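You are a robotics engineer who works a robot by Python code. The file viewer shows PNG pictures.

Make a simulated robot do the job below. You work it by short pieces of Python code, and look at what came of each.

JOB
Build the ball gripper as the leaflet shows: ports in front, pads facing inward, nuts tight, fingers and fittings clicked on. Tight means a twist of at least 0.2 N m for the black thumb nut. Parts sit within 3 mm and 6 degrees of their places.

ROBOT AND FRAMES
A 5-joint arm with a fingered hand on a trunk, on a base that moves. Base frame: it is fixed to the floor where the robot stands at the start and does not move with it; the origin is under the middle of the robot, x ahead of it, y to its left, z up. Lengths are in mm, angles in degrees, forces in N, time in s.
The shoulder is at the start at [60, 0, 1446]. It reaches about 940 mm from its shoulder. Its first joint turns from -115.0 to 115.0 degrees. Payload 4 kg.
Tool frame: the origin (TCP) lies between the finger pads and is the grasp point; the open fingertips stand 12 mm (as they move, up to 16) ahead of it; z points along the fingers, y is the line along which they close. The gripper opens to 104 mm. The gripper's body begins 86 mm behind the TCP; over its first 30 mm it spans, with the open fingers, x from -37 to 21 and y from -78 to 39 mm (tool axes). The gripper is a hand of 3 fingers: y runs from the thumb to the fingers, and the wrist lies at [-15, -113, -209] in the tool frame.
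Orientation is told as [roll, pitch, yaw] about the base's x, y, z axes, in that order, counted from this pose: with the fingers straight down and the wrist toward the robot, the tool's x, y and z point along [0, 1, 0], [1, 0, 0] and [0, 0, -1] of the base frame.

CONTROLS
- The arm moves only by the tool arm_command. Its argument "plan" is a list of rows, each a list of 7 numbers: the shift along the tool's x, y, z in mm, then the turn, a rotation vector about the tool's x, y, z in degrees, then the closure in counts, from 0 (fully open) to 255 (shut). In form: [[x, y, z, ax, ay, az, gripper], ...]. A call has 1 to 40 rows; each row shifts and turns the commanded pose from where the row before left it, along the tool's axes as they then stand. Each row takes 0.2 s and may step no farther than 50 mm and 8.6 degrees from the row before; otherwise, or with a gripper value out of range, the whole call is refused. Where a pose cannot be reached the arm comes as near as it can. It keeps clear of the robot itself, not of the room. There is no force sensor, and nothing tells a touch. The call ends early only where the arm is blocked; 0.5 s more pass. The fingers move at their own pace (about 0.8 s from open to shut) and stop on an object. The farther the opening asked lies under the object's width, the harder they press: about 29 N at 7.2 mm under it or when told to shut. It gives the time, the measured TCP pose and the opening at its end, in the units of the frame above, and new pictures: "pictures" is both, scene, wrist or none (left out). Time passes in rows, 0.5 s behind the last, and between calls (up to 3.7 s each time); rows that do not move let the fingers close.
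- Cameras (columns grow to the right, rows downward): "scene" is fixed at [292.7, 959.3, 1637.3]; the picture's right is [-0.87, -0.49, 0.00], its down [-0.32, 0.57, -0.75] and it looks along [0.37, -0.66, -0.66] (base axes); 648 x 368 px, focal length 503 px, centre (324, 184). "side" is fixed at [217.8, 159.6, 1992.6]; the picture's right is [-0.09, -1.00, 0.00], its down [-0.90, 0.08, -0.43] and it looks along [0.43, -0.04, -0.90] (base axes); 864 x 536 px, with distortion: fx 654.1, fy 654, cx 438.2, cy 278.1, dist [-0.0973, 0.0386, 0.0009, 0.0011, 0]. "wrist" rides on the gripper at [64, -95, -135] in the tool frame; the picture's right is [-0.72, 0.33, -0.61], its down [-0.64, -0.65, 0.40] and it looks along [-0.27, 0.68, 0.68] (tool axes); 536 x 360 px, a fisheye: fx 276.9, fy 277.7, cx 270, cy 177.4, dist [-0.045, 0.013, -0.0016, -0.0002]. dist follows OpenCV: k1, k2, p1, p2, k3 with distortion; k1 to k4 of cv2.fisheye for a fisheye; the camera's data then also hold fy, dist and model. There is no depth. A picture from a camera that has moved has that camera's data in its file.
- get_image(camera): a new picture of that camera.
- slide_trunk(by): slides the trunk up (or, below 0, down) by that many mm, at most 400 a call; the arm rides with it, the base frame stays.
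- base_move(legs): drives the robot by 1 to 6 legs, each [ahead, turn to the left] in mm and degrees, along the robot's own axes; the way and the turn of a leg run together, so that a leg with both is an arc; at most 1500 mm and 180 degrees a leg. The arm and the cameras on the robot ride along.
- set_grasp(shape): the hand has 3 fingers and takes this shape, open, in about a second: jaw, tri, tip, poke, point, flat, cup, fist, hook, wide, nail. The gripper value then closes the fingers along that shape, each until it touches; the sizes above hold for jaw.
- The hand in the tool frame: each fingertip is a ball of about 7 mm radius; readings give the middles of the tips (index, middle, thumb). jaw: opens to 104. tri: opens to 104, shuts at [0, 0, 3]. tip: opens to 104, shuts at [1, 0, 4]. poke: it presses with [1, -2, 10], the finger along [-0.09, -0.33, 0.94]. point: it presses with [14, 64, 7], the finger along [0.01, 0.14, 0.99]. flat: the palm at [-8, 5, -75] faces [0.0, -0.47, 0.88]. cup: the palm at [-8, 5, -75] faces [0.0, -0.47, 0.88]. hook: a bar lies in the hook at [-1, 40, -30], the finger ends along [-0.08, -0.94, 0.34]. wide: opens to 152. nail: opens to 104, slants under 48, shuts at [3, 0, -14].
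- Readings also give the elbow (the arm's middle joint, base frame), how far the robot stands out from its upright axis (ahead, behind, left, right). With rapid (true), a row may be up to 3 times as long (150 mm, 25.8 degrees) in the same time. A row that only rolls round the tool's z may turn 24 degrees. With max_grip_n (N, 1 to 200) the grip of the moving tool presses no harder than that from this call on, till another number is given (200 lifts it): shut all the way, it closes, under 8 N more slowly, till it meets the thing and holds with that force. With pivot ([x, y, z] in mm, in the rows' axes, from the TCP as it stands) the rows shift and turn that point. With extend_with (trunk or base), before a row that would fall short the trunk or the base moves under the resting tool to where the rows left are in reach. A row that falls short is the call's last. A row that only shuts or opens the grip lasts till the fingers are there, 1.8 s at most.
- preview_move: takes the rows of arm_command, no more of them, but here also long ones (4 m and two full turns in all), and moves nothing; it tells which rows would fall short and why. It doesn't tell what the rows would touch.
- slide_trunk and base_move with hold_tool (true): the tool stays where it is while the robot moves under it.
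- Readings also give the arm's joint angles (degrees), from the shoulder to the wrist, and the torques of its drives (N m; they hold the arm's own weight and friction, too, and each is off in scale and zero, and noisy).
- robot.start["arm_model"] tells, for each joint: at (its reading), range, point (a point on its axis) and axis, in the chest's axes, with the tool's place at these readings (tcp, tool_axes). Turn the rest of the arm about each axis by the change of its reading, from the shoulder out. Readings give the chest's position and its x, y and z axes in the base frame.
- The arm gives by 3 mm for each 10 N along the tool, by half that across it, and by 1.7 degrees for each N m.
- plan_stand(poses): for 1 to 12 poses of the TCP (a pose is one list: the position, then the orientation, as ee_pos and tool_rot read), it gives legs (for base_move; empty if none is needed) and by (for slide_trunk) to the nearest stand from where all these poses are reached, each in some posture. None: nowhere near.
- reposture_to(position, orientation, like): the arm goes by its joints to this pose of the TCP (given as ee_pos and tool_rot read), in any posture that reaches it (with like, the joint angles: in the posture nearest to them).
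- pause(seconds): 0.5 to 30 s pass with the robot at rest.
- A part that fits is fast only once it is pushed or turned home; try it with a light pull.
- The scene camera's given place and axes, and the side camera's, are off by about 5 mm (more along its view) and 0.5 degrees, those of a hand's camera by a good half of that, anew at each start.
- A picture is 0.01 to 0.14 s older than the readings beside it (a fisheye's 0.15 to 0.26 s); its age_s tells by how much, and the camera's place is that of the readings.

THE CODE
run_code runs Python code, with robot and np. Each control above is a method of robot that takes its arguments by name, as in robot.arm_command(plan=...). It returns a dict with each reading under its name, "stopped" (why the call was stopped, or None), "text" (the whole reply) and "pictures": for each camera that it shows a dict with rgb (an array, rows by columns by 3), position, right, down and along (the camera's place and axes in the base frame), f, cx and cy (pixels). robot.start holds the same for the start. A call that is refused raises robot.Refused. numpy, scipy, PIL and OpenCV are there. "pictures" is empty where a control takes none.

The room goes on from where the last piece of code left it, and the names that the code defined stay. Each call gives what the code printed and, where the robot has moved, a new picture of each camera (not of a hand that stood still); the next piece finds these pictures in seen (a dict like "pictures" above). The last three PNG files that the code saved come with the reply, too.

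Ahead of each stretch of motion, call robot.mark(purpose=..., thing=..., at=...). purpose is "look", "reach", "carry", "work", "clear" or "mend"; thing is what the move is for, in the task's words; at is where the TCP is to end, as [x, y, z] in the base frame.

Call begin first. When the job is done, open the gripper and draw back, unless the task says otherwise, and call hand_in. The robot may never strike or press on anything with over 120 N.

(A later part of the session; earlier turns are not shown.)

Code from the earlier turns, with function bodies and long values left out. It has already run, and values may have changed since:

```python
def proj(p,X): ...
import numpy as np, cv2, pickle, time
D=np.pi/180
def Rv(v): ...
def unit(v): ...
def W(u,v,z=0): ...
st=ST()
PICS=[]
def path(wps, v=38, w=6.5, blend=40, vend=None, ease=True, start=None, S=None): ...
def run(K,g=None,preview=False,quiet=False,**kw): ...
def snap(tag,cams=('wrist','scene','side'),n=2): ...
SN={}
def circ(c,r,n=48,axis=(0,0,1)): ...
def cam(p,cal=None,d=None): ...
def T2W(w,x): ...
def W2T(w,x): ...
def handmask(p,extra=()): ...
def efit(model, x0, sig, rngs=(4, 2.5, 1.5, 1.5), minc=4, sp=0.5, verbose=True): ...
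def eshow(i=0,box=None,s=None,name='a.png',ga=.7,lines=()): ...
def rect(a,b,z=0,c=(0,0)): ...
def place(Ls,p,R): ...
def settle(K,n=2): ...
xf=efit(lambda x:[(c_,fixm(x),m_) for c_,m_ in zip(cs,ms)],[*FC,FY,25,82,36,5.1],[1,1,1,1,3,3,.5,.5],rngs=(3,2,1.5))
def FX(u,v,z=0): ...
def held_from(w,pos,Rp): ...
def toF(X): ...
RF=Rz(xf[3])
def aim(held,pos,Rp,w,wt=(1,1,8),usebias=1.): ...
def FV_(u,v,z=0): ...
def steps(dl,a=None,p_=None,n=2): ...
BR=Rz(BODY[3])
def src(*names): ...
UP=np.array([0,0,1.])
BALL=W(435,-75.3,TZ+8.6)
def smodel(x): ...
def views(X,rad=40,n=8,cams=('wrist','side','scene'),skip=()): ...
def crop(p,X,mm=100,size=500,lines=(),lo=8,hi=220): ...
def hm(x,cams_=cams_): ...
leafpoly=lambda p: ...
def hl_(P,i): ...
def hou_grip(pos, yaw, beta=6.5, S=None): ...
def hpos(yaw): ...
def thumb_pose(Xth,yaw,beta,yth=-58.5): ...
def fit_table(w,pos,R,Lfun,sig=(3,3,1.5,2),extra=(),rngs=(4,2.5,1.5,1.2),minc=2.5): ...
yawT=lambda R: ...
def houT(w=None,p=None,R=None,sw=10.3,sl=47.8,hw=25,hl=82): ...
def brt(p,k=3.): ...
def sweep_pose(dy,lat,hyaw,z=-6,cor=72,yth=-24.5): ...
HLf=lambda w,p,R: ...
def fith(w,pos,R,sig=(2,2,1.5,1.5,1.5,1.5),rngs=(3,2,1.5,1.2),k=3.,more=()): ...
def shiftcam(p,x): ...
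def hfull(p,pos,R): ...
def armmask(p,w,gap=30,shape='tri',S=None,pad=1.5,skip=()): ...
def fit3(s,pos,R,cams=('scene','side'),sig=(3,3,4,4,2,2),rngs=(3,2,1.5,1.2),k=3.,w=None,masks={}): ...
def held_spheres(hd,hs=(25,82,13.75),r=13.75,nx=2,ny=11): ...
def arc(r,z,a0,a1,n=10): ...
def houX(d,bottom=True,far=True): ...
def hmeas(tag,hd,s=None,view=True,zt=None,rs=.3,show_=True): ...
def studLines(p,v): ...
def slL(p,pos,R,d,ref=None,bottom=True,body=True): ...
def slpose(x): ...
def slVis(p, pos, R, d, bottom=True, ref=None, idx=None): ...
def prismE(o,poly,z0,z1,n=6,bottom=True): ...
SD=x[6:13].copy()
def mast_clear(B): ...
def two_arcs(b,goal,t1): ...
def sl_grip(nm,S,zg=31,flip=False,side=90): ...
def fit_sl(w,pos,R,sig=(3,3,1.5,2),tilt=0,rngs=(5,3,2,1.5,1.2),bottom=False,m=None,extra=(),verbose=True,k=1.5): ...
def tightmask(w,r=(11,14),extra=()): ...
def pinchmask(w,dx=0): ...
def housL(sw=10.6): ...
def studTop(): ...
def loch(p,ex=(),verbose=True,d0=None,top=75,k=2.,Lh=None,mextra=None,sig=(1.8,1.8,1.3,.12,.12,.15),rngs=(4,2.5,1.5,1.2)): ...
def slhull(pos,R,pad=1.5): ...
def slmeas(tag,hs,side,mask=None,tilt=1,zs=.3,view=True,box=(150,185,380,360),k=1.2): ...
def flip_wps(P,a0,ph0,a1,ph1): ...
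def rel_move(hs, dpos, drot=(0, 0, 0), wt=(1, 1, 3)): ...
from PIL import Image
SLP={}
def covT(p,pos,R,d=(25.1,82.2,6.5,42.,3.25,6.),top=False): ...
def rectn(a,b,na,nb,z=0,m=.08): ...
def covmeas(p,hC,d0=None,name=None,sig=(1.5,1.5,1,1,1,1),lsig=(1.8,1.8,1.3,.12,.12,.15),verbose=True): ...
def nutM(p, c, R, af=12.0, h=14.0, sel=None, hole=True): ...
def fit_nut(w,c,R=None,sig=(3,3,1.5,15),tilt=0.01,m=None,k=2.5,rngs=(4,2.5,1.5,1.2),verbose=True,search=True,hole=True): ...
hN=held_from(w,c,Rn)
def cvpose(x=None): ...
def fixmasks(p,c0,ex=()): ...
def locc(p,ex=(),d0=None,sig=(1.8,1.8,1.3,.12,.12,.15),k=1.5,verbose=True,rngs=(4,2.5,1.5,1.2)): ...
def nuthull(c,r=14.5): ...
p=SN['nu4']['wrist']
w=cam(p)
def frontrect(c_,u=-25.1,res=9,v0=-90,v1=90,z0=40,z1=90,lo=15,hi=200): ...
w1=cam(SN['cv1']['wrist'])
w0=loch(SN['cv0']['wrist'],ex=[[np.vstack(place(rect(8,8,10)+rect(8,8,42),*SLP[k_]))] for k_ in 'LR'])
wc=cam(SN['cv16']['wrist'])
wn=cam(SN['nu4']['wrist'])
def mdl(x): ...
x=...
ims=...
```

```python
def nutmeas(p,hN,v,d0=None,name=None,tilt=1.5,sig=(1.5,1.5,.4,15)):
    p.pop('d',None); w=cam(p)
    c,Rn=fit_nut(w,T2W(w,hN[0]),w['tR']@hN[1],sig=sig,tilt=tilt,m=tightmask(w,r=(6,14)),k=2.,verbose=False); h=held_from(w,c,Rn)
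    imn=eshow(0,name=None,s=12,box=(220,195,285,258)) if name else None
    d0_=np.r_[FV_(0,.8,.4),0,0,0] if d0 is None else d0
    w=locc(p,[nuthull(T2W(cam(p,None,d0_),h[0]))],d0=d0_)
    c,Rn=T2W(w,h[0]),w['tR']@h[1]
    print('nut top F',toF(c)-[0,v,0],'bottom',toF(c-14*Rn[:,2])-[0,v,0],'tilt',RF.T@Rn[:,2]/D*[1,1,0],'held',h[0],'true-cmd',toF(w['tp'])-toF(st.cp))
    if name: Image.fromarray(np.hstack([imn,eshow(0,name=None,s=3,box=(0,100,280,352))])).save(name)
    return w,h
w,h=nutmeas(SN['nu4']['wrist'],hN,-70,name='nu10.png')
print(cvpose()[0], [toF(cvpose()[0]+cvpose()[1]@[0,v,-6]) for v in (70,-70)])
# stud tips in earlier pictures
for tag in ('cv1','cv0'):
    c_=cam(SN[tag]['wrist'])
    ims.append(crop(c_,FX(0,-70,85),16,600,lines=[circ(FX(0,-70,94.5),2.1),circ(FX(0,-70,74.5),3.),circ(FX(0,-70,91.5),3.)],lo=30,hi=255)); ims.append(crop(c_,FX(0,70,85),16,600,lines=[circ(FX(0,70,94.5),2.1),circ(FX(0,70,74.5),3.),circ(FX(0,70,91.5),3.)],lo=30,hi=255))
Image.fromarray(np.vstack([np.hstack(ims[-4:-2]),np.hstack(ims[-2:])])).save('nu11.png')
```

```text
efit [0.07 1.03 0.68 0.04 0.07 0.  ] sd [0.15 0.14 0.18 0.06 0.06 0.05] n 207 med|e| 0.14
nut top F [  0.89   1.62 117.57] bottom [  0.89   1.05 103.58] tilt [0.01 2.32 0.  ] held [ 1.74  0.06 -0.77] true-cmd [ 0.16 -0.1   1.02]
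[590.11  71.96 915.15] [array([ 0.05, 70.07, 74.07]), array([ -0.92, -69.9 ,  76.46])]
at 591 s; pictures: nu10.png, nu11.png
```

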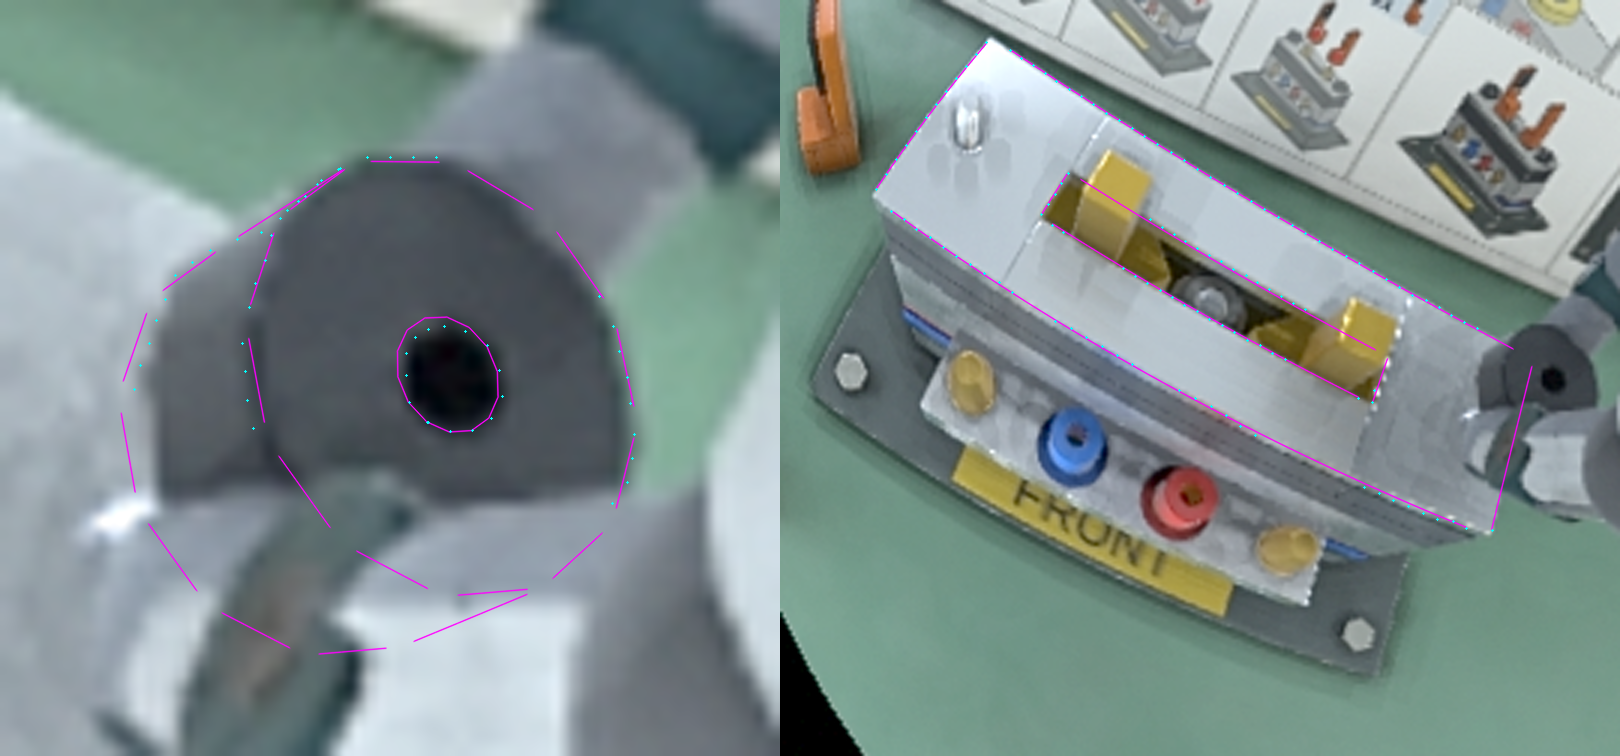

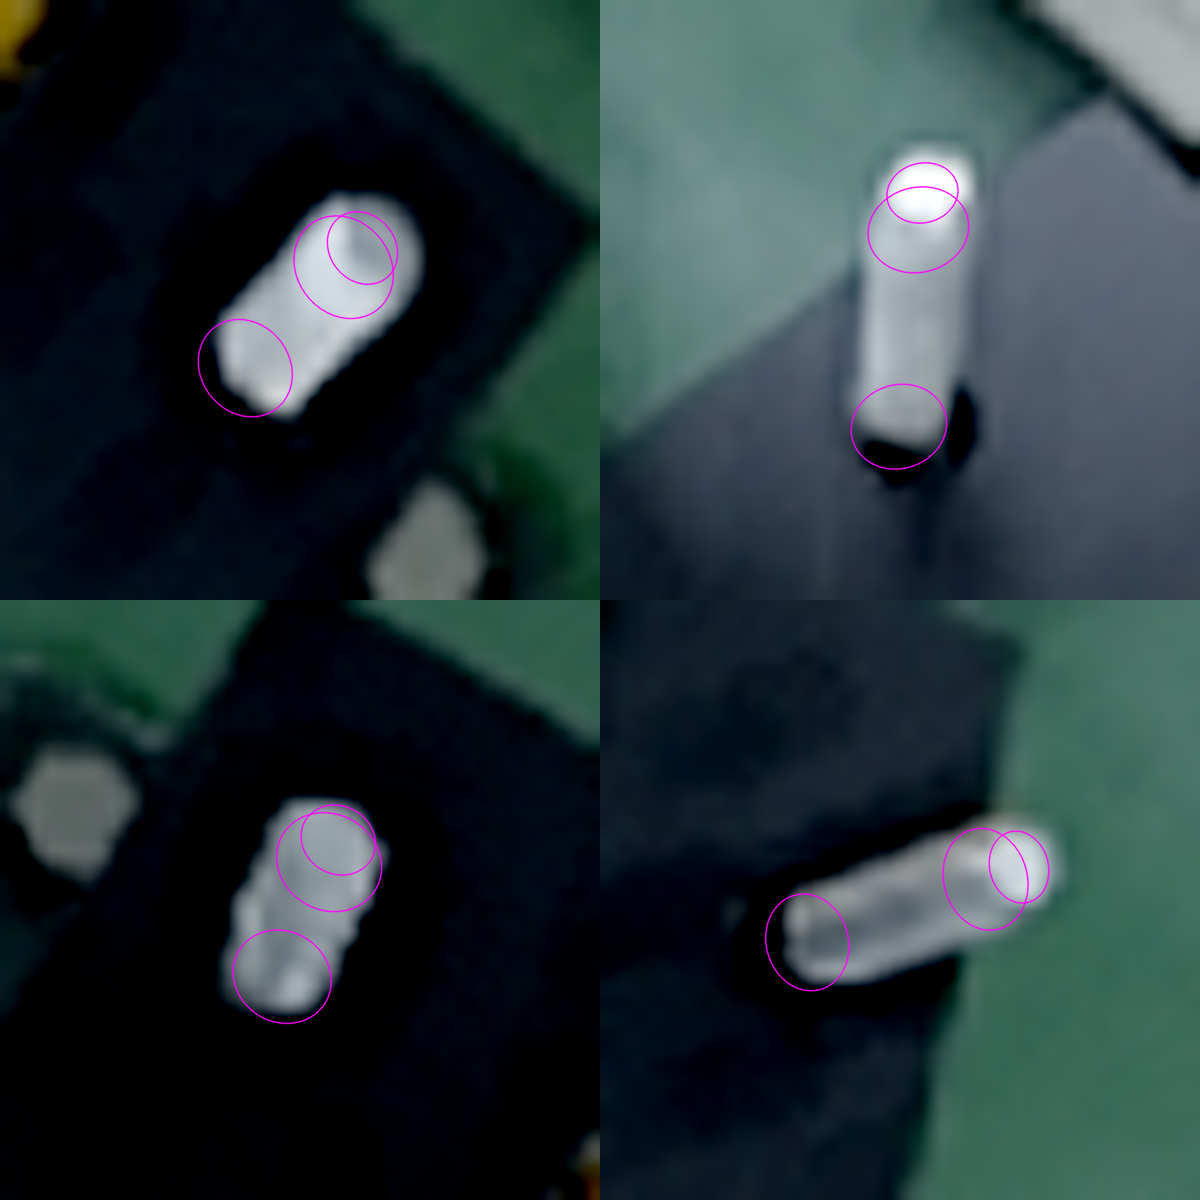

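```python
hN=h
gl,a,p_=aim(hN,FX(0.2,-70.3,110.5),RF,w,wt=(1,1,0),usebias=.7)
K=settle(path([(gl,a,p_)],v=4),2)
run(K)
s=snap('nu12',('wrist',),n=4); w,h=nutmeas(s['wrist'],hN,-70,d0=SN['nu4']['wrist']['d'],name='nu12.png')
```

```text
code53:10: RuntimeWarning: invalid value encountered in divide
  s_=least_squares(f,x0); return goal_for(pos,held[0],*s_.x,S),s_.x[0],s_.x[1],s_.fun/wt
aim: move [-0.74 -1.89 -6.84] al,ph 36.580445134986704 3.8273175189725346 rest rot [-0.  0. nan]
t 592.2 stop=None p [571.1   2.7 945.2] uvz [551.2  149.46 945.2 ] err(uvz) [-0.61  0.21  2.37] erot [-0.17  0.07  0.26] gap 19.1
   al,ph,psi,off [ 36.55   3.54 -27.56  -0.01] S [ 130.32  226.34 1365.1 ] head 74.1 q [101.5  58.8 126.3 -41.7   3.6] tq [ -0.29 -15.34  -1.46  -0.61   0.  ] tips [[-0.3, 15.1, 4.3], [-7.8, -3.2, -59.0], [1.1, -19.3, 2.8]]
efit [ 0.4   0.66 -0.6   0.07  0.02  0.04] sd [0.14 0.13 0.18 0.06 0.06 0.05] n 207 med|e| 0.15
nut top F [ -0.85   0.   111.65] bottom [-0.71 -0.3  97.65] tilt [-0.58  1.24  0.  ] held [ 0.9  -0.26 -0.9 ] true-cmd [-0.4   0.95  1.77]
at 592 s; pictures: scene, wrist, side, nu12.png
```

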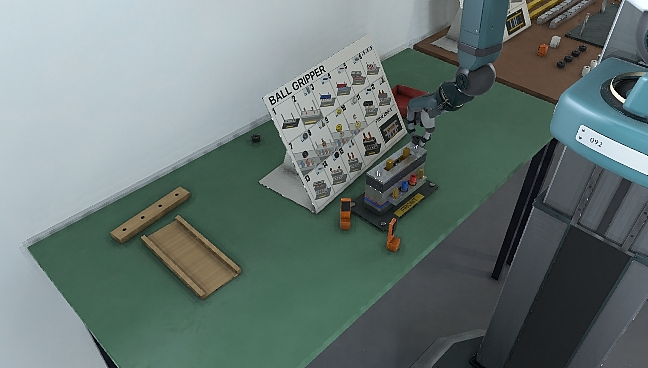

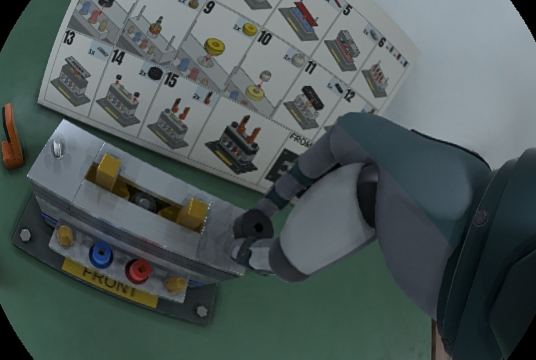

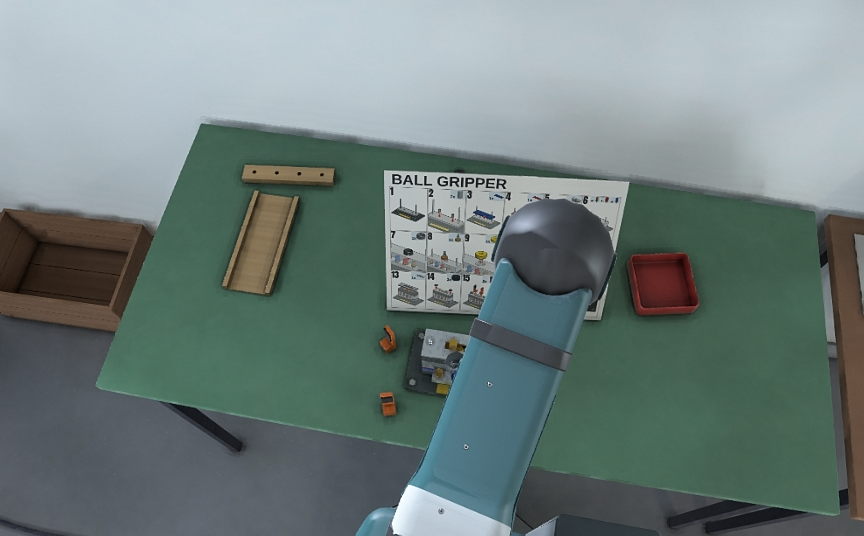

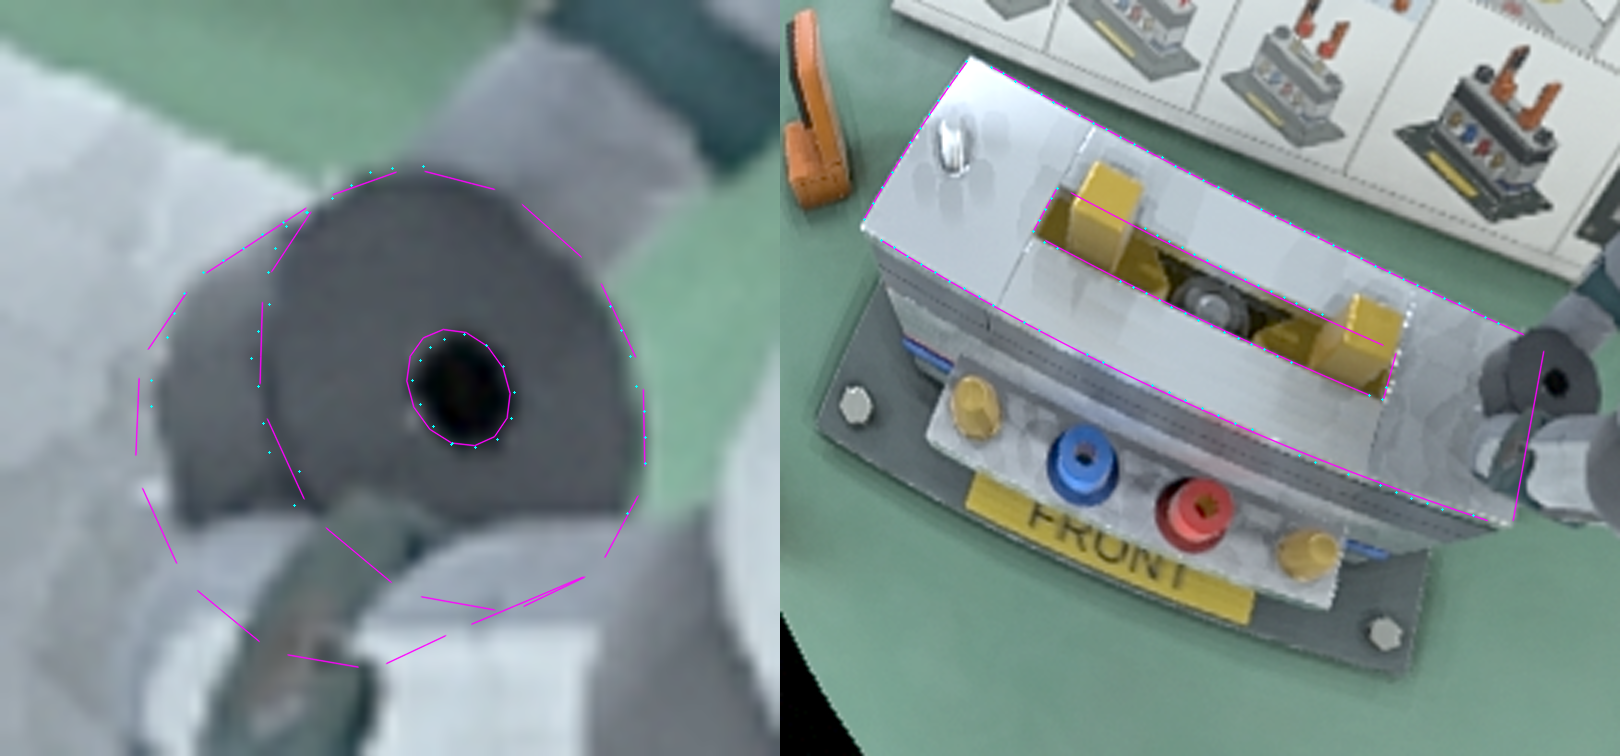

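```python
hN=h
run(steps([(0.5,0,-1),(0.5,0,-3),(0.5,0,-5),(0.5,0,-6.5)],n=2))
s=snap('nu13',('wrist',),n=4); w,h=nutmeas(s['wrist'],hN,-70,d0=SN['nu12']['wrist']['d'],name='nu13.png',sig=(1.5,1.5,.8,15),tilt=3)
```

```text
t 593.5 stop=None p [571.7   2.2 939.3] uvz [551.91 149.13 939.3 ] err(uvz) [-0.4  -0.12  2.97] erot [-0.2  -0.03  0.25] gap 19.2
   al,ph,psi,off [ 36.65   3.59 -27.5   -0.05] S [ 129.26  226.06 1366.3 ] head 74.1 q [101.5  59.7 125.7 -42.    3.6] tq [ -0.08 -12.35  -0.4    0.17  -0.07] tips [[-0.3, 13.4, 3.3], [-7.8, -3.2, -59.0], [-0.2, -18.5, 3.1]]
efit [0.25 1.13 1.09 0.07 0.06 0.07] sd [0.14 0.13 0.18 0.06 0.06 0.05] n 208 med|e| 0.16
nut top F [ -0.43  -0.33 107.39] bottom [ 0.76 -1.87 93.53] tilt [-4.88  6.29  0.  ] held [ 0.48 -0.16 -0.86] true-cmd [-0.45  1.04  4.07]
at 594 s; pictures: scene, wrist, side, nu13.png
```

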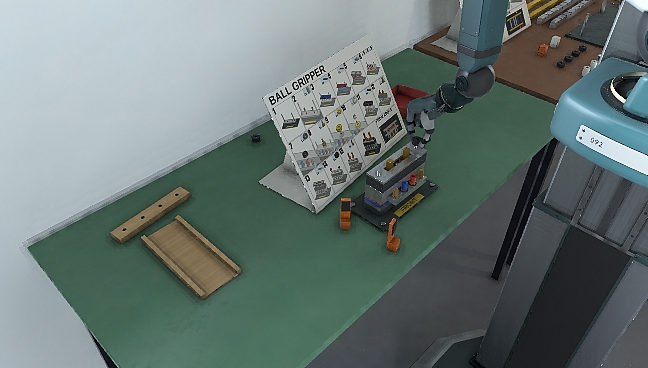

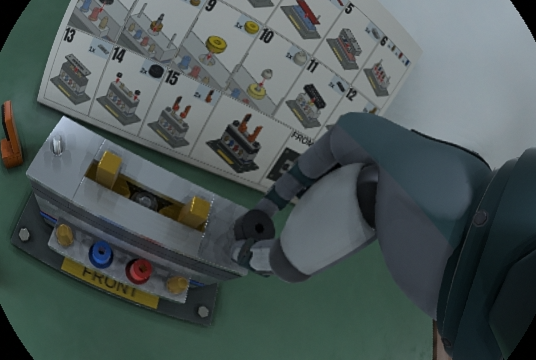

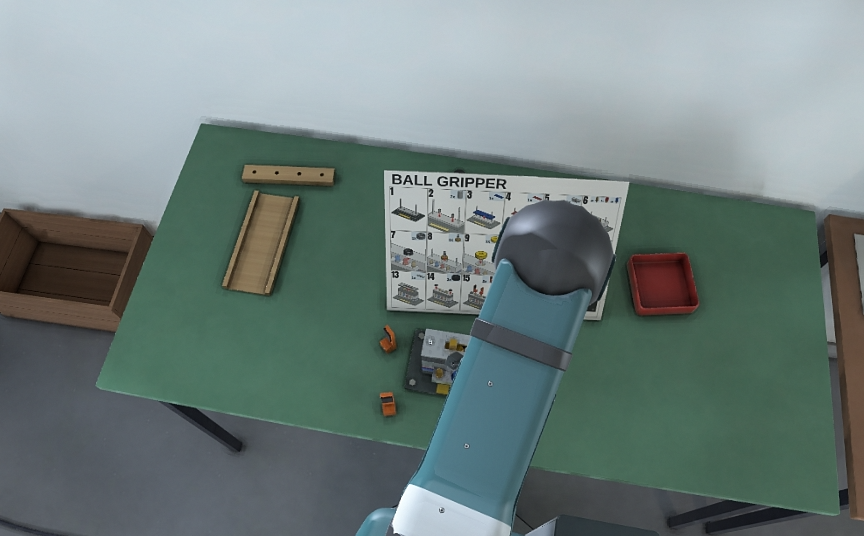

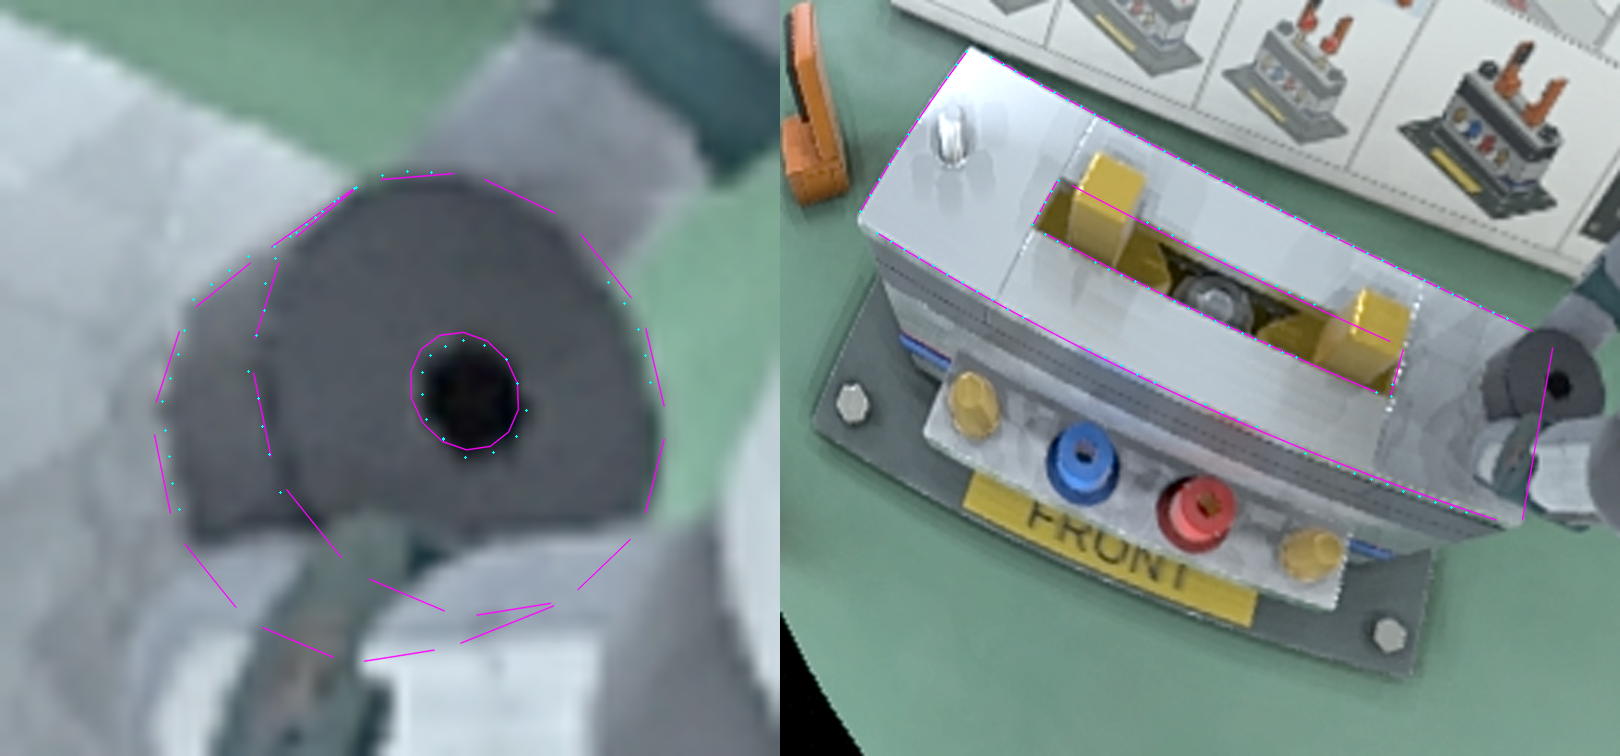

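```python
def nutC(p,c,r,h,rh=3.2,a=UP):
    o=np.array(p['position'])-c; o=unit(o-a*(o@a)); n=np.cross(a,o)
    t=np.linspace(-1.25,1.25,14)[:,None]; t2=np.linspace(0,2*np.pi,37)[:,None]; z=np.linspace(.15,.85,5)[:,None]
    return [c+r*(np.cos(t2)*o+np.sin(t2)*n),c-a*h+r*(np.cos(t)*o+np.sin(t)*n)]+[c+sg*r*n-z*a*h for sg in(1,-1)]+[c+rh*(np.cos(t2[::3])*o+np.sin(t2[::3])*n)]
ims=[]
for q in [PICS[37],PICS[64],PICS[63],PICS[77],PICS[78],PICS[76],SN['nu1']['wrist'],SN['nu2']['wrist']]:
    c_=cam(q); qq=dict(c_); qq['rgb']=np.log(np.maximum(np.asarray(q['rgb'],np.float32),4))*70; m=tightmask(c_,r=(6,14))
    c0=W(727.7,508.5,813.5); d_=unit(c0-c_['position']); e1=unit(np.cross(d_,UP)); e2=np.cross(d_,e1)
    x=efit(lambda x:[(qq,nutC(c_,c0+x[0]*e1+x[1]*e2,x[2],x[3]),m)],np.array([0,0,12.2,12.5]),(3,3,1,3),rngs=(3,2,1.5,1.2,1),verbose=False,minc=2)
    print(q['tag'],x,efit.sd,np.linalg.norm(c0-c_['position']).round(),np.degrees(np.arcsin(-d_[2])).round())
    ims.append(crop(c_,c0-[0,0,6],19,450,lines=nutC(c_,c0+x[0]*e1+x[1]*e2,x[2],x[3]),lo=10,hi=110))
Image.fromarray(np.vstack([np.hstack(ims[:4]),np.hstack(ims[4:])])).save('nu14.png')
```

```text
b2 [ 0.26 -0.06 12.17 10.45] [0.08 0.08 0.08 0.23] 200.0 40.0
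d2 [ 0.82 -1.84 11.99 11.05] [0.15 0.1  0.14 0.26] 287.0 30.0
d1 [-0.38 -0.84 11.94 11.06] [0.15 0.1  0.14 0.28] 300.0 33.0
e2 [ 1.16  0.9  11.96 11.44] [0.15 0.12 0.15 0.31] 358.0 23.0
e3 [ 1.21 -0.02 12.02 11.57] [0.16 0.12 0.15 0.34] 371.0 27.0
e1 [ 0.89 -0.14 11.99 11.31] [0.15 0.13 0.15 0.31] 373.0 27.0
nu1 [ 0.91 -0.91 12.33 10.45] [0.12 0.09 0.12 0.42] 197.0 55.0
nu2 [ 0.58  1.67 12.35 10.31] [0.09 0.08 0.08 0.29] 177.0 50.0
at 594 s; pictures: nu14.png
```

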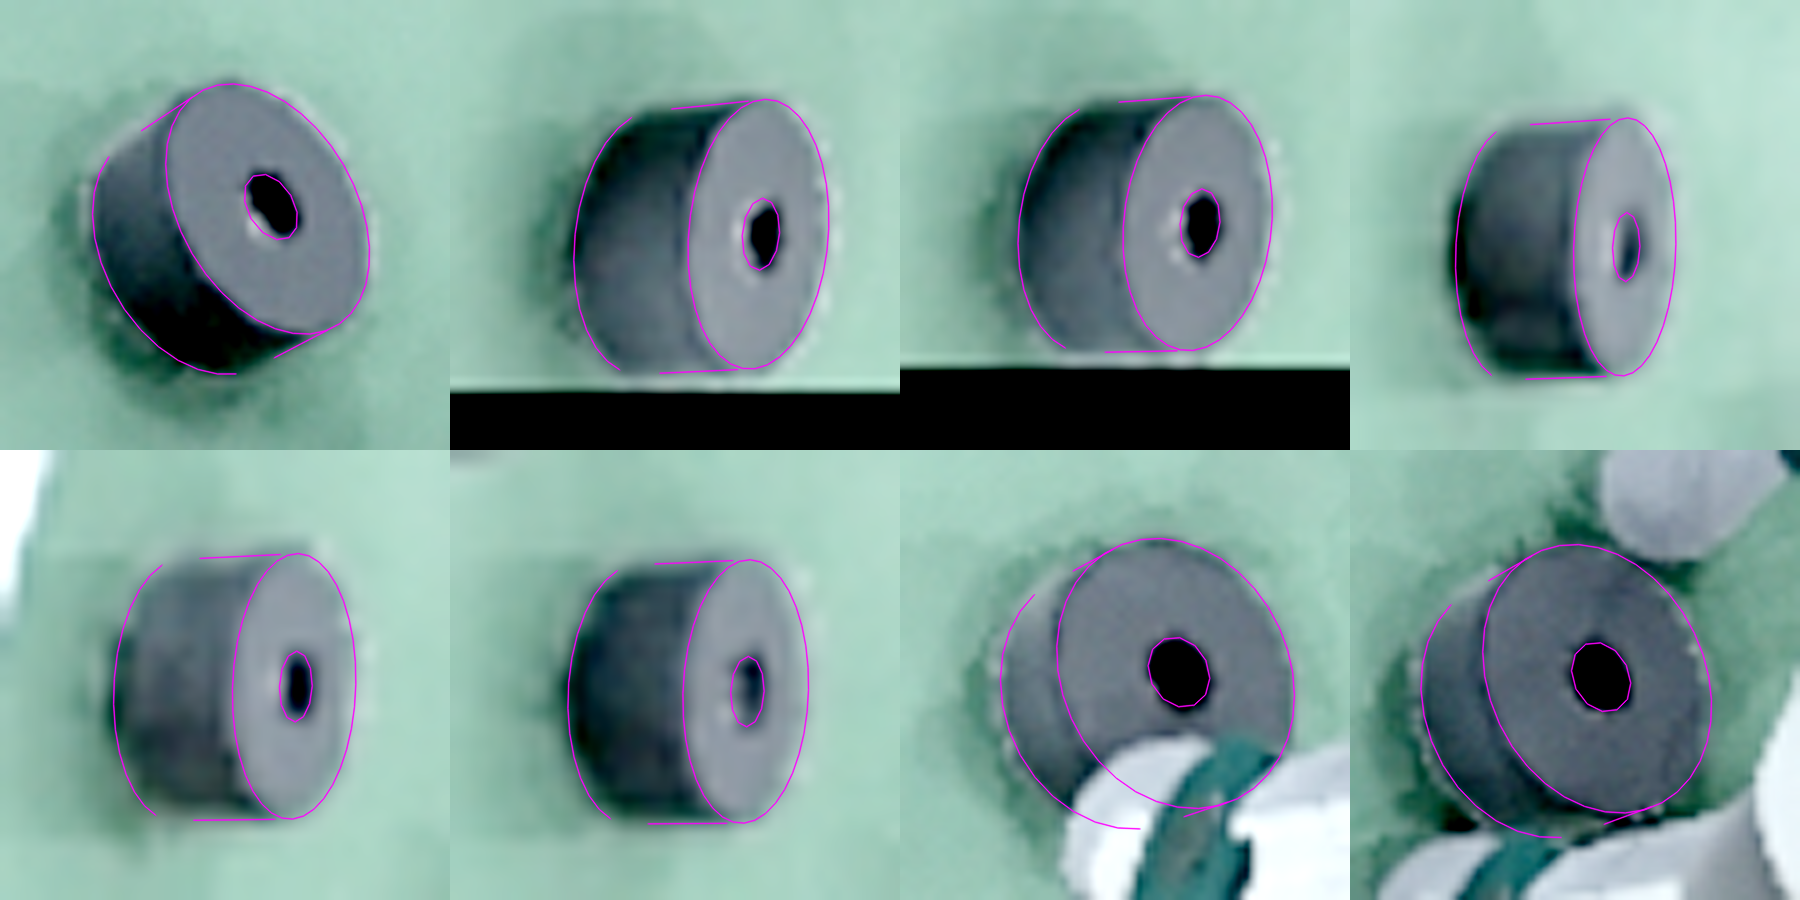

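```python
_nutM=nutM
def nutM(p,c,R,af=12.0,h=10.6,sel=None,hole=True): return _nutM(p,c,R,af,h,sel,hole)
def lgp(p,k=70):
    q=dict(p); q['rgb']=np.log(np.maximum(np.asarray(p['rgb'],np.float32),4))*k; return q
def fit_nutC(w,c,a=UP,sig=(2,2,.5),tilt=3,m=None,rngs=(3,2,1.5,1.2,1),verbose=True):
    m=tightmask(w,r=(5,14)) if m is None else m; q=lgp(w); c0=c-a*5
    def mk_(x): a2=Rv(np.r_[x[3],x[4],0]*D)@a; return c0+x[:3]+a2*5,a2
    x=efit(lambda x:[(q,nutC(w,mk_(x)[0],12.25,10.4,a=mk_(x)[1]),m)],np.zeros(5),np.r_[sig,tilt,tilt],rngs=rngs,verbose=False,minc=2)
    c,a=mk_(x); fit_nutC.L=nutC(w,c,12.25,10.4,a=a)
    if verbose: print('nutC top F',toF(c),'tilt',RF.T@a/D*[1,1,0],'tool',W2T(w,c),'sd',efit.sd.round(2),'n',efit.dat[0][2].sum())
    return c,a
ims=[]
for tag in ('nu3','nu4','nu12','nu13'):
    w=cam(SN[tag]['wrist']); c,a=fit_nutC(w,T2W(w,np.array([.5,0,-.8])),tilt=5)
    print('   bottom',toF(c-14.5*a))
    ims.append(crop(w,c-[0,0,5],19,480,lines=fit_nutC.L,lo=10,hi=160))
Image.fromarray(np.hstack(ims)).save('nu15.png')
```

```text
nutC top F [174.38 286.45 -20.56] tilt [1.22 2.14 0.  ] tool [ 0.56 -0.29 -0.93] sd [0.38 0.17 0.45 1.34 1.12] n 45
   bottom [174.07 285.91 -35.04]
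nutC top F [  0.78 -68.41 117.62] tilt [1.   0.54 0.  ] tool [ 1.69 -0.03 -0.82] sd [0.27 0.33 0.45 0.88 1.72] n 42
   bottom [  0.53 -68.54 103.13]
nutC top F [ -0.89 -70.04 111.68] tilt [ 1.18 -1.54  0.  ] tool [ 0.85 -0.28 -0.93] sd [0.24 0.32 0.45 0.79 1.38] n 46
   bottom [ -1.19 -69.65  97.18]
nutC top F [ -0.78 -70.2  107.65] tilt [-0.17  2.84  0.  ] tool [ 0.52 -0.54 -1.12] sd [0.26 0.33 0.46 0.93 1.71] n 43
   bottom [ -0.74 -70.92  93.17]
at 594 s; pictures: nu15.png
```

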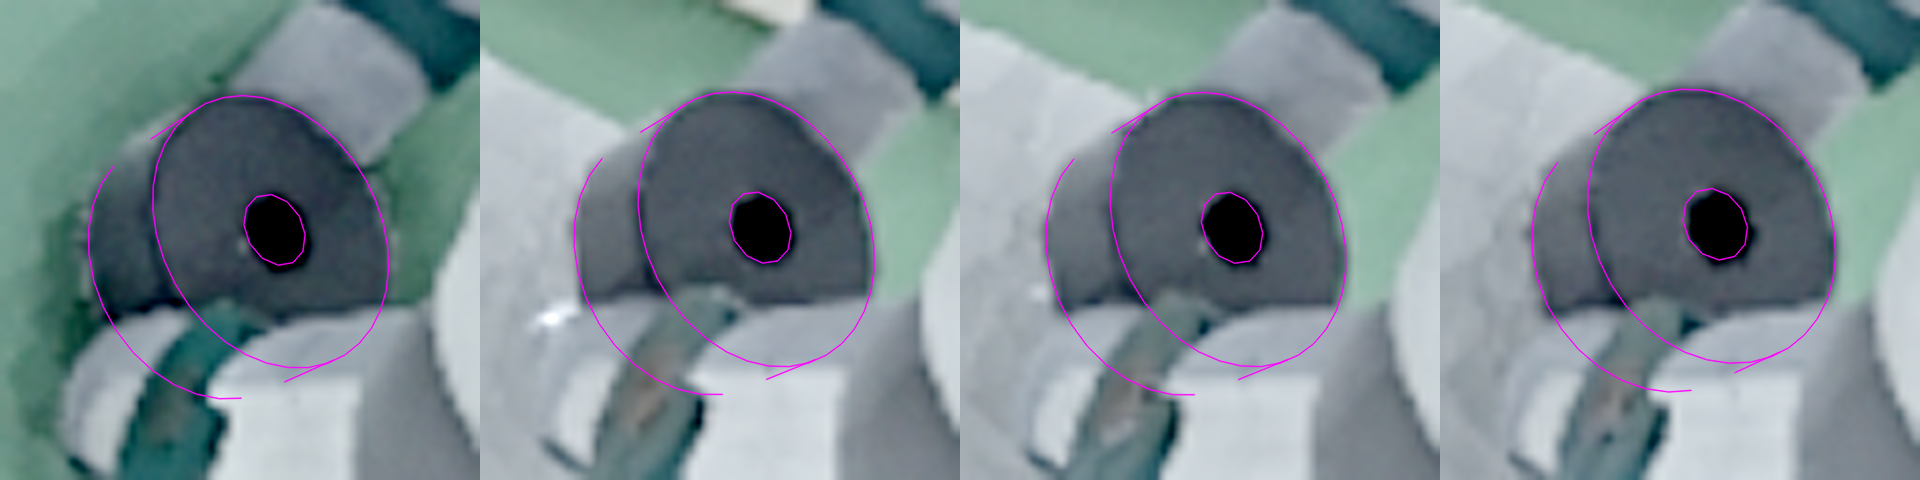

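```python
def nutm(tag,v,prev,hT,n=4,tilt=5,name=None,a0=None):
    p=snap(tag,('wrist',),n=n)['wrist']; d0=SN[prev]['wrist']['d']; c0=cam(p,None,d0)
    w=locc(p,[nuthull(T2W(c0,hT))],d0=d0,verbose=False)
    c,a=fit_nutC(w,T2W(w,hT),tilt=tilt,sig=(2,2,.6),verbose=False)
    print('top',(toF(c)-[0,v,0]),'bottom',toF(c-14.5*a)-[0,v,0],'tilt',(RF.T@a/D)[:2],'tool',W2T(w,c),'true-cmd',toF(w['tp'])-toF(st.cp),'tq6',st.tq[5],'tq7',st.tq[6])
    if name: Image.fromarray(crop(w,c-[0,0,8],30,700,lines=fit_nutC.L,lo=10,hi=180)).save(name)
    return w,c,a
run(steps([(0,-.6,0),(0,-1.2,0)],n=2))
w,c,a=nutm('nu16',-70,'nu13',np.array([.5,-.5,-1.1]),name='nu16.png')
```

```text
t 594.4 stop=None p [572.2   2.3 939.7] uvz [552.37 149.35 939.7 ] err(uvz) [0.05 1.31 3.37] erot [ 0.02 -0.2   0.1 ] gap 19.2
   al,ph,psi,off [ 36.77   4.01 -27.5    0.  ] S [ 128.97  225.98 1366.2 ] head 74.1 q [101.6  59.8 125.6 -42.    3.9] tq [ -0.13 -12.33  -1.42  -0.05  -0.04] tips [[-0.6, 14.9, 3.2], [-7.8, -3.2, -59.0], [-0.2, -19.7, 2.9]]
top [ -1.35  -1.5  107.99] bottom [-1.33 -1.33 93.49] tilt [-0.07 -0.67] tool [-0.12 -1.07 -1.55] true-cmd [-0.33  1.43  3.99] tq6 -0.05 tq7 -0.04
at 594 s; pictures: scene, wrist, side, nu16.png
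```

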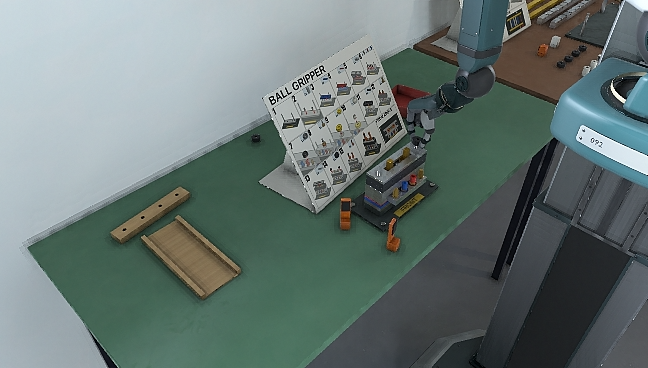

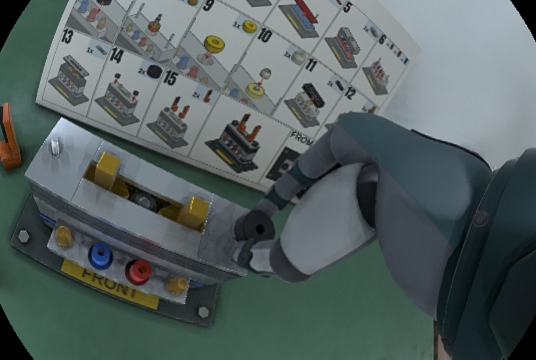

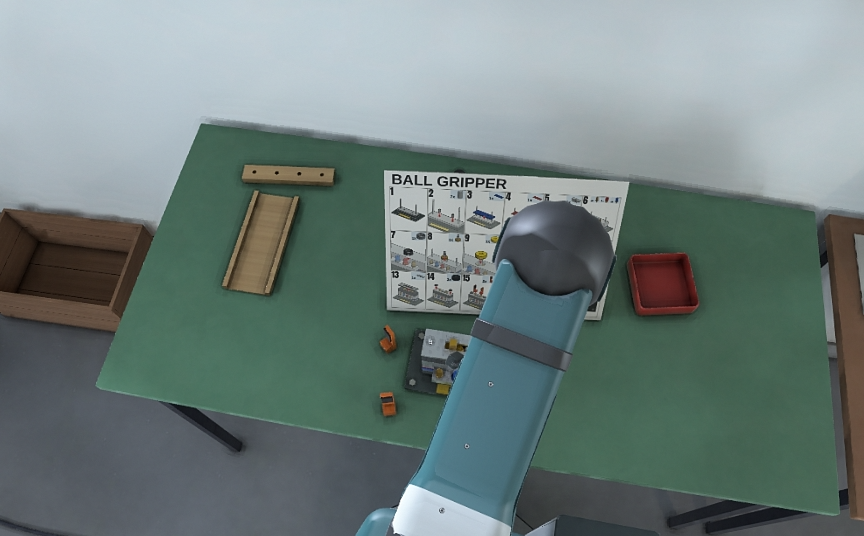

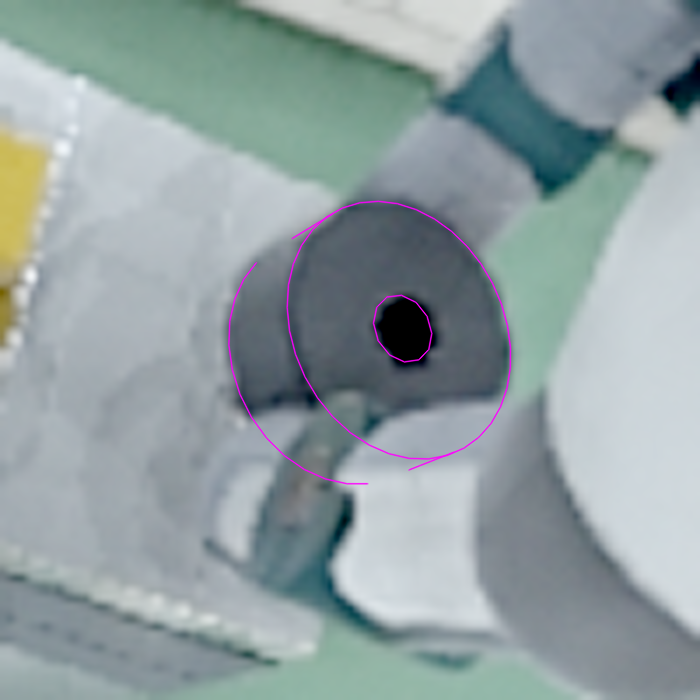

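```python
vs=[]
for v in (70,-70):
    X=FX(0,v,88)
    for sc,i,tag,cm in views(X,n=60,cams=('wrist',)):
        c_=cam(PICS[i]); d_=unit(X-c_['position']); vs.append((sc*np.sqrt(1-d_[2]**2),i,tag,v))
vs.sort(reverse=True); sel=[]; 
for q in vs:
    if all(np.linalg.norm(PICS[q[1]]['tp']-PICS[r_[1]]['tp'])>12 or q[3]!=r_[3] for r_ in sel): sel.append(q)
print([(round(a,2),b,c,d) for a,b,c,d in sel[:12]])
ims=[]
for sc,i,tag,v in sel[:12]:
    c_=cam(PICS[i]); o=unit((c_['position']-FX(0,v,85))*[1,1,0]); n=np.cross(UP,o)
    A,Z=np.meshgrid(np.linspace(-9,9,225),np.linspace(102,62,500)); P=FX(0,v,0)+A.ravel()[:,None]*n+Z.ravel()[:,None]*UP
    q=proj(c_,P).reshape(500,225,2).astype(np.float32); im=cv2.remap(np.asarray(c_['rgb'],np.float32),q[...,0],q[...,1],cv2.INTER_CUBIC); im=np.ascontiguousarray(np.clip(im*1.25,0,255).astype(np.uint8))
    for z in (94.5,90,85,80,75): cv2.line(im,(0,int((102-z)*12.5)),(14,int((102-z)*12.5)),(255,0,255),1)
    ims.append(im)
Image.fromarray(np.vstack([np.hstack(ims[:6]),np.hstack(ims[6:12])])).save('nu17.png')
```

```text
[(np.float64(2.18), 62, 'c11', 70), (np.float64(1.9), 28, 'a10', 70), (np.float64(1.8), 89, 't0', 70), (np.float64(1.77), 40, 'b3', 70), (np.float64(1.62), 231, 'r14', 70), (np.float64(1.47), 28, 'a10', -70), (np.float64(1.46), 125, 'f17', -70), (np.float64(1.45), 182, 'k1', -70), (np.float64(1.45), 185, 'k2', -70), (np.float64(1.44), 19, 'a7', 70), (np.float64(1.42), 150, 'h7', 70), (np.float64(1.35), 134, 'g3', -70)]
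at 594 s; pictures: nu17.png
```

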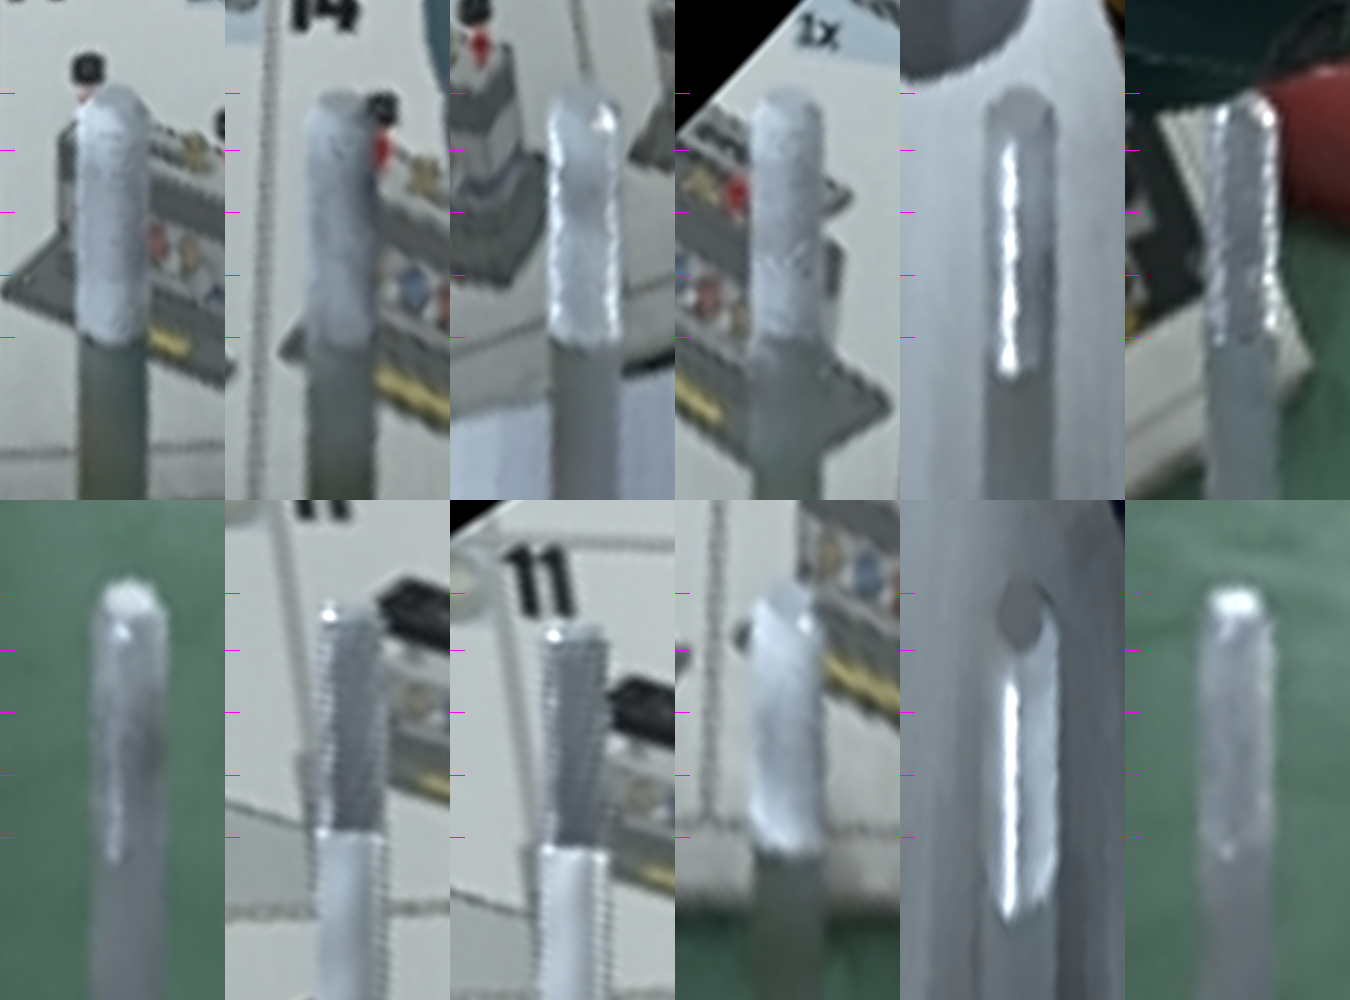

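```python
run(steps([(0,0,3.2),(1.0,1.0,4.2)],n=2))
w,c,a=nutm('nu18',-70,'nu16',np.array([.4,-.5,-1.0]),name='nu18.png')
```

```text
t 595.4 stop=None p [573.9   1.  940.6] uvz [554.35 148.53 940.6 ] err(uvz) [ 1.03 -0.51  0.07] erot [ 0.13 -0.12  0.04] gap 17.4
   al,ph,psi,off [ 36.67   3.84 -27.69   0.26] S [ 129.83  225.9  1366.2 ] head 74.1 q [101.5  59.5 125.5 -41.8   4. ] tq [ -0.38 -15.02  -1.66  -0.59   0.06] tips [[0.0, 14.9, 3.7], [-7.8, -3.2, -59.0], [-1.6, -19.1, 2.9]]
top [  0.17  -0.64 108.61] bottom [-0.14 -0.93 94.12] tilt [1.23 1.13] tool [ 0.13 -1.42 -1.33] true-cmd [0.46 0.95 0.62] tq6 -0.59 tq7 0.06
at 595 s; pictures: scene, wrist, side, nu18.png
```

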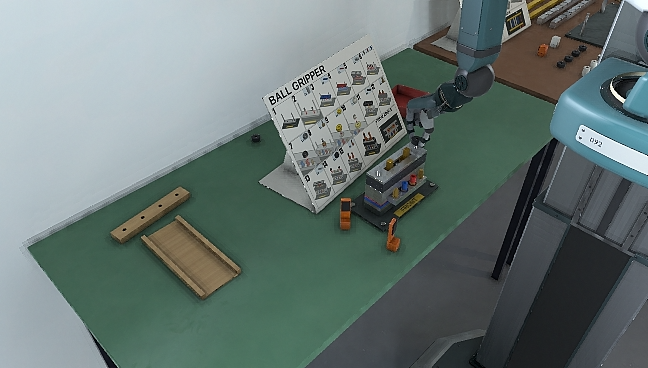

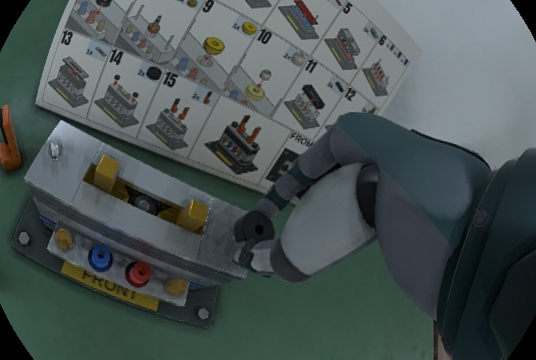

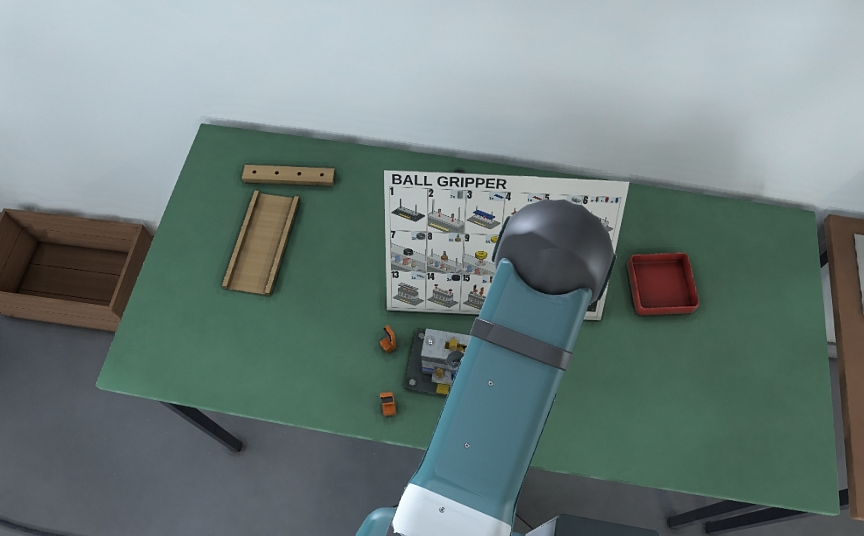

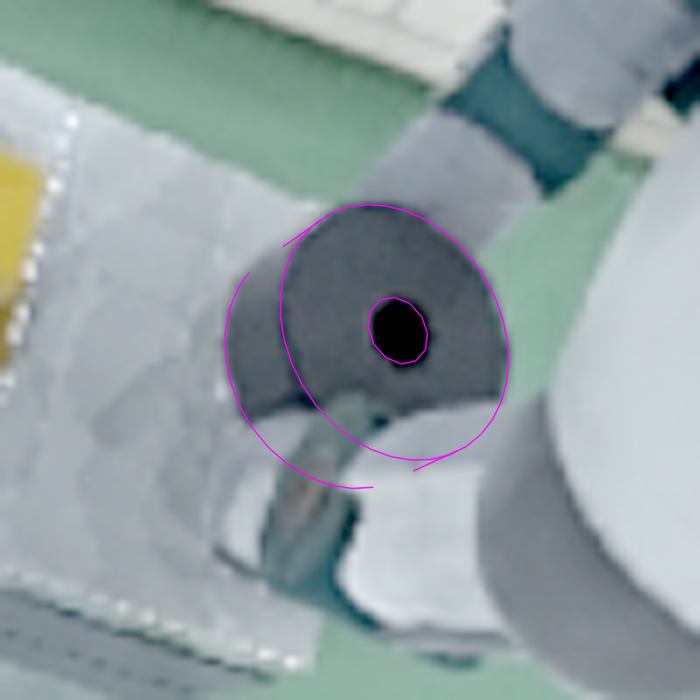

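```python
run(steps([(0.1,.7,0),(0.1,.7,-2),(0.1,.7,-4)],n=2))
w,c,a=nutm('nu19',-70,'nu18',np.array([.3,-1,-1.2]),name='nu19.png')
```

```text
t 596.5 stop=None p [574.3   2.6 936.9] uvz [554.32 150.18 936.9 ] err(uvz) [0.91 0.44 0.37] erot [ 0.14 -0.13 -0.06] gap 17.2
   al,ph,psi,off [ 36.67   4.06 -27.41   0.09] S [ 129.7   225.97 1366.2 ] head 74.1 q [101.5  60.2 125.1 -42.1   4.1] tq [ -0.31 -14.8   -1.27  -0.73   0.01] tips [[0.0, 14.9, 3.7], [-7.8, -3.2, -59.0], [-0.4, -17.6, 3.1]]
top [  1.4   -0.83 105.16] bottom [ 0.43 -0.48 90.7 ] tilt [ 3.83 -1.39] tool [-0.04 -0.15 -1.45] true-cmd [0.41 0.58 1.07] tq6 -0.73 tq7 0.01
at 597 s; pictures: scene, wrist, side, nu19.png
```

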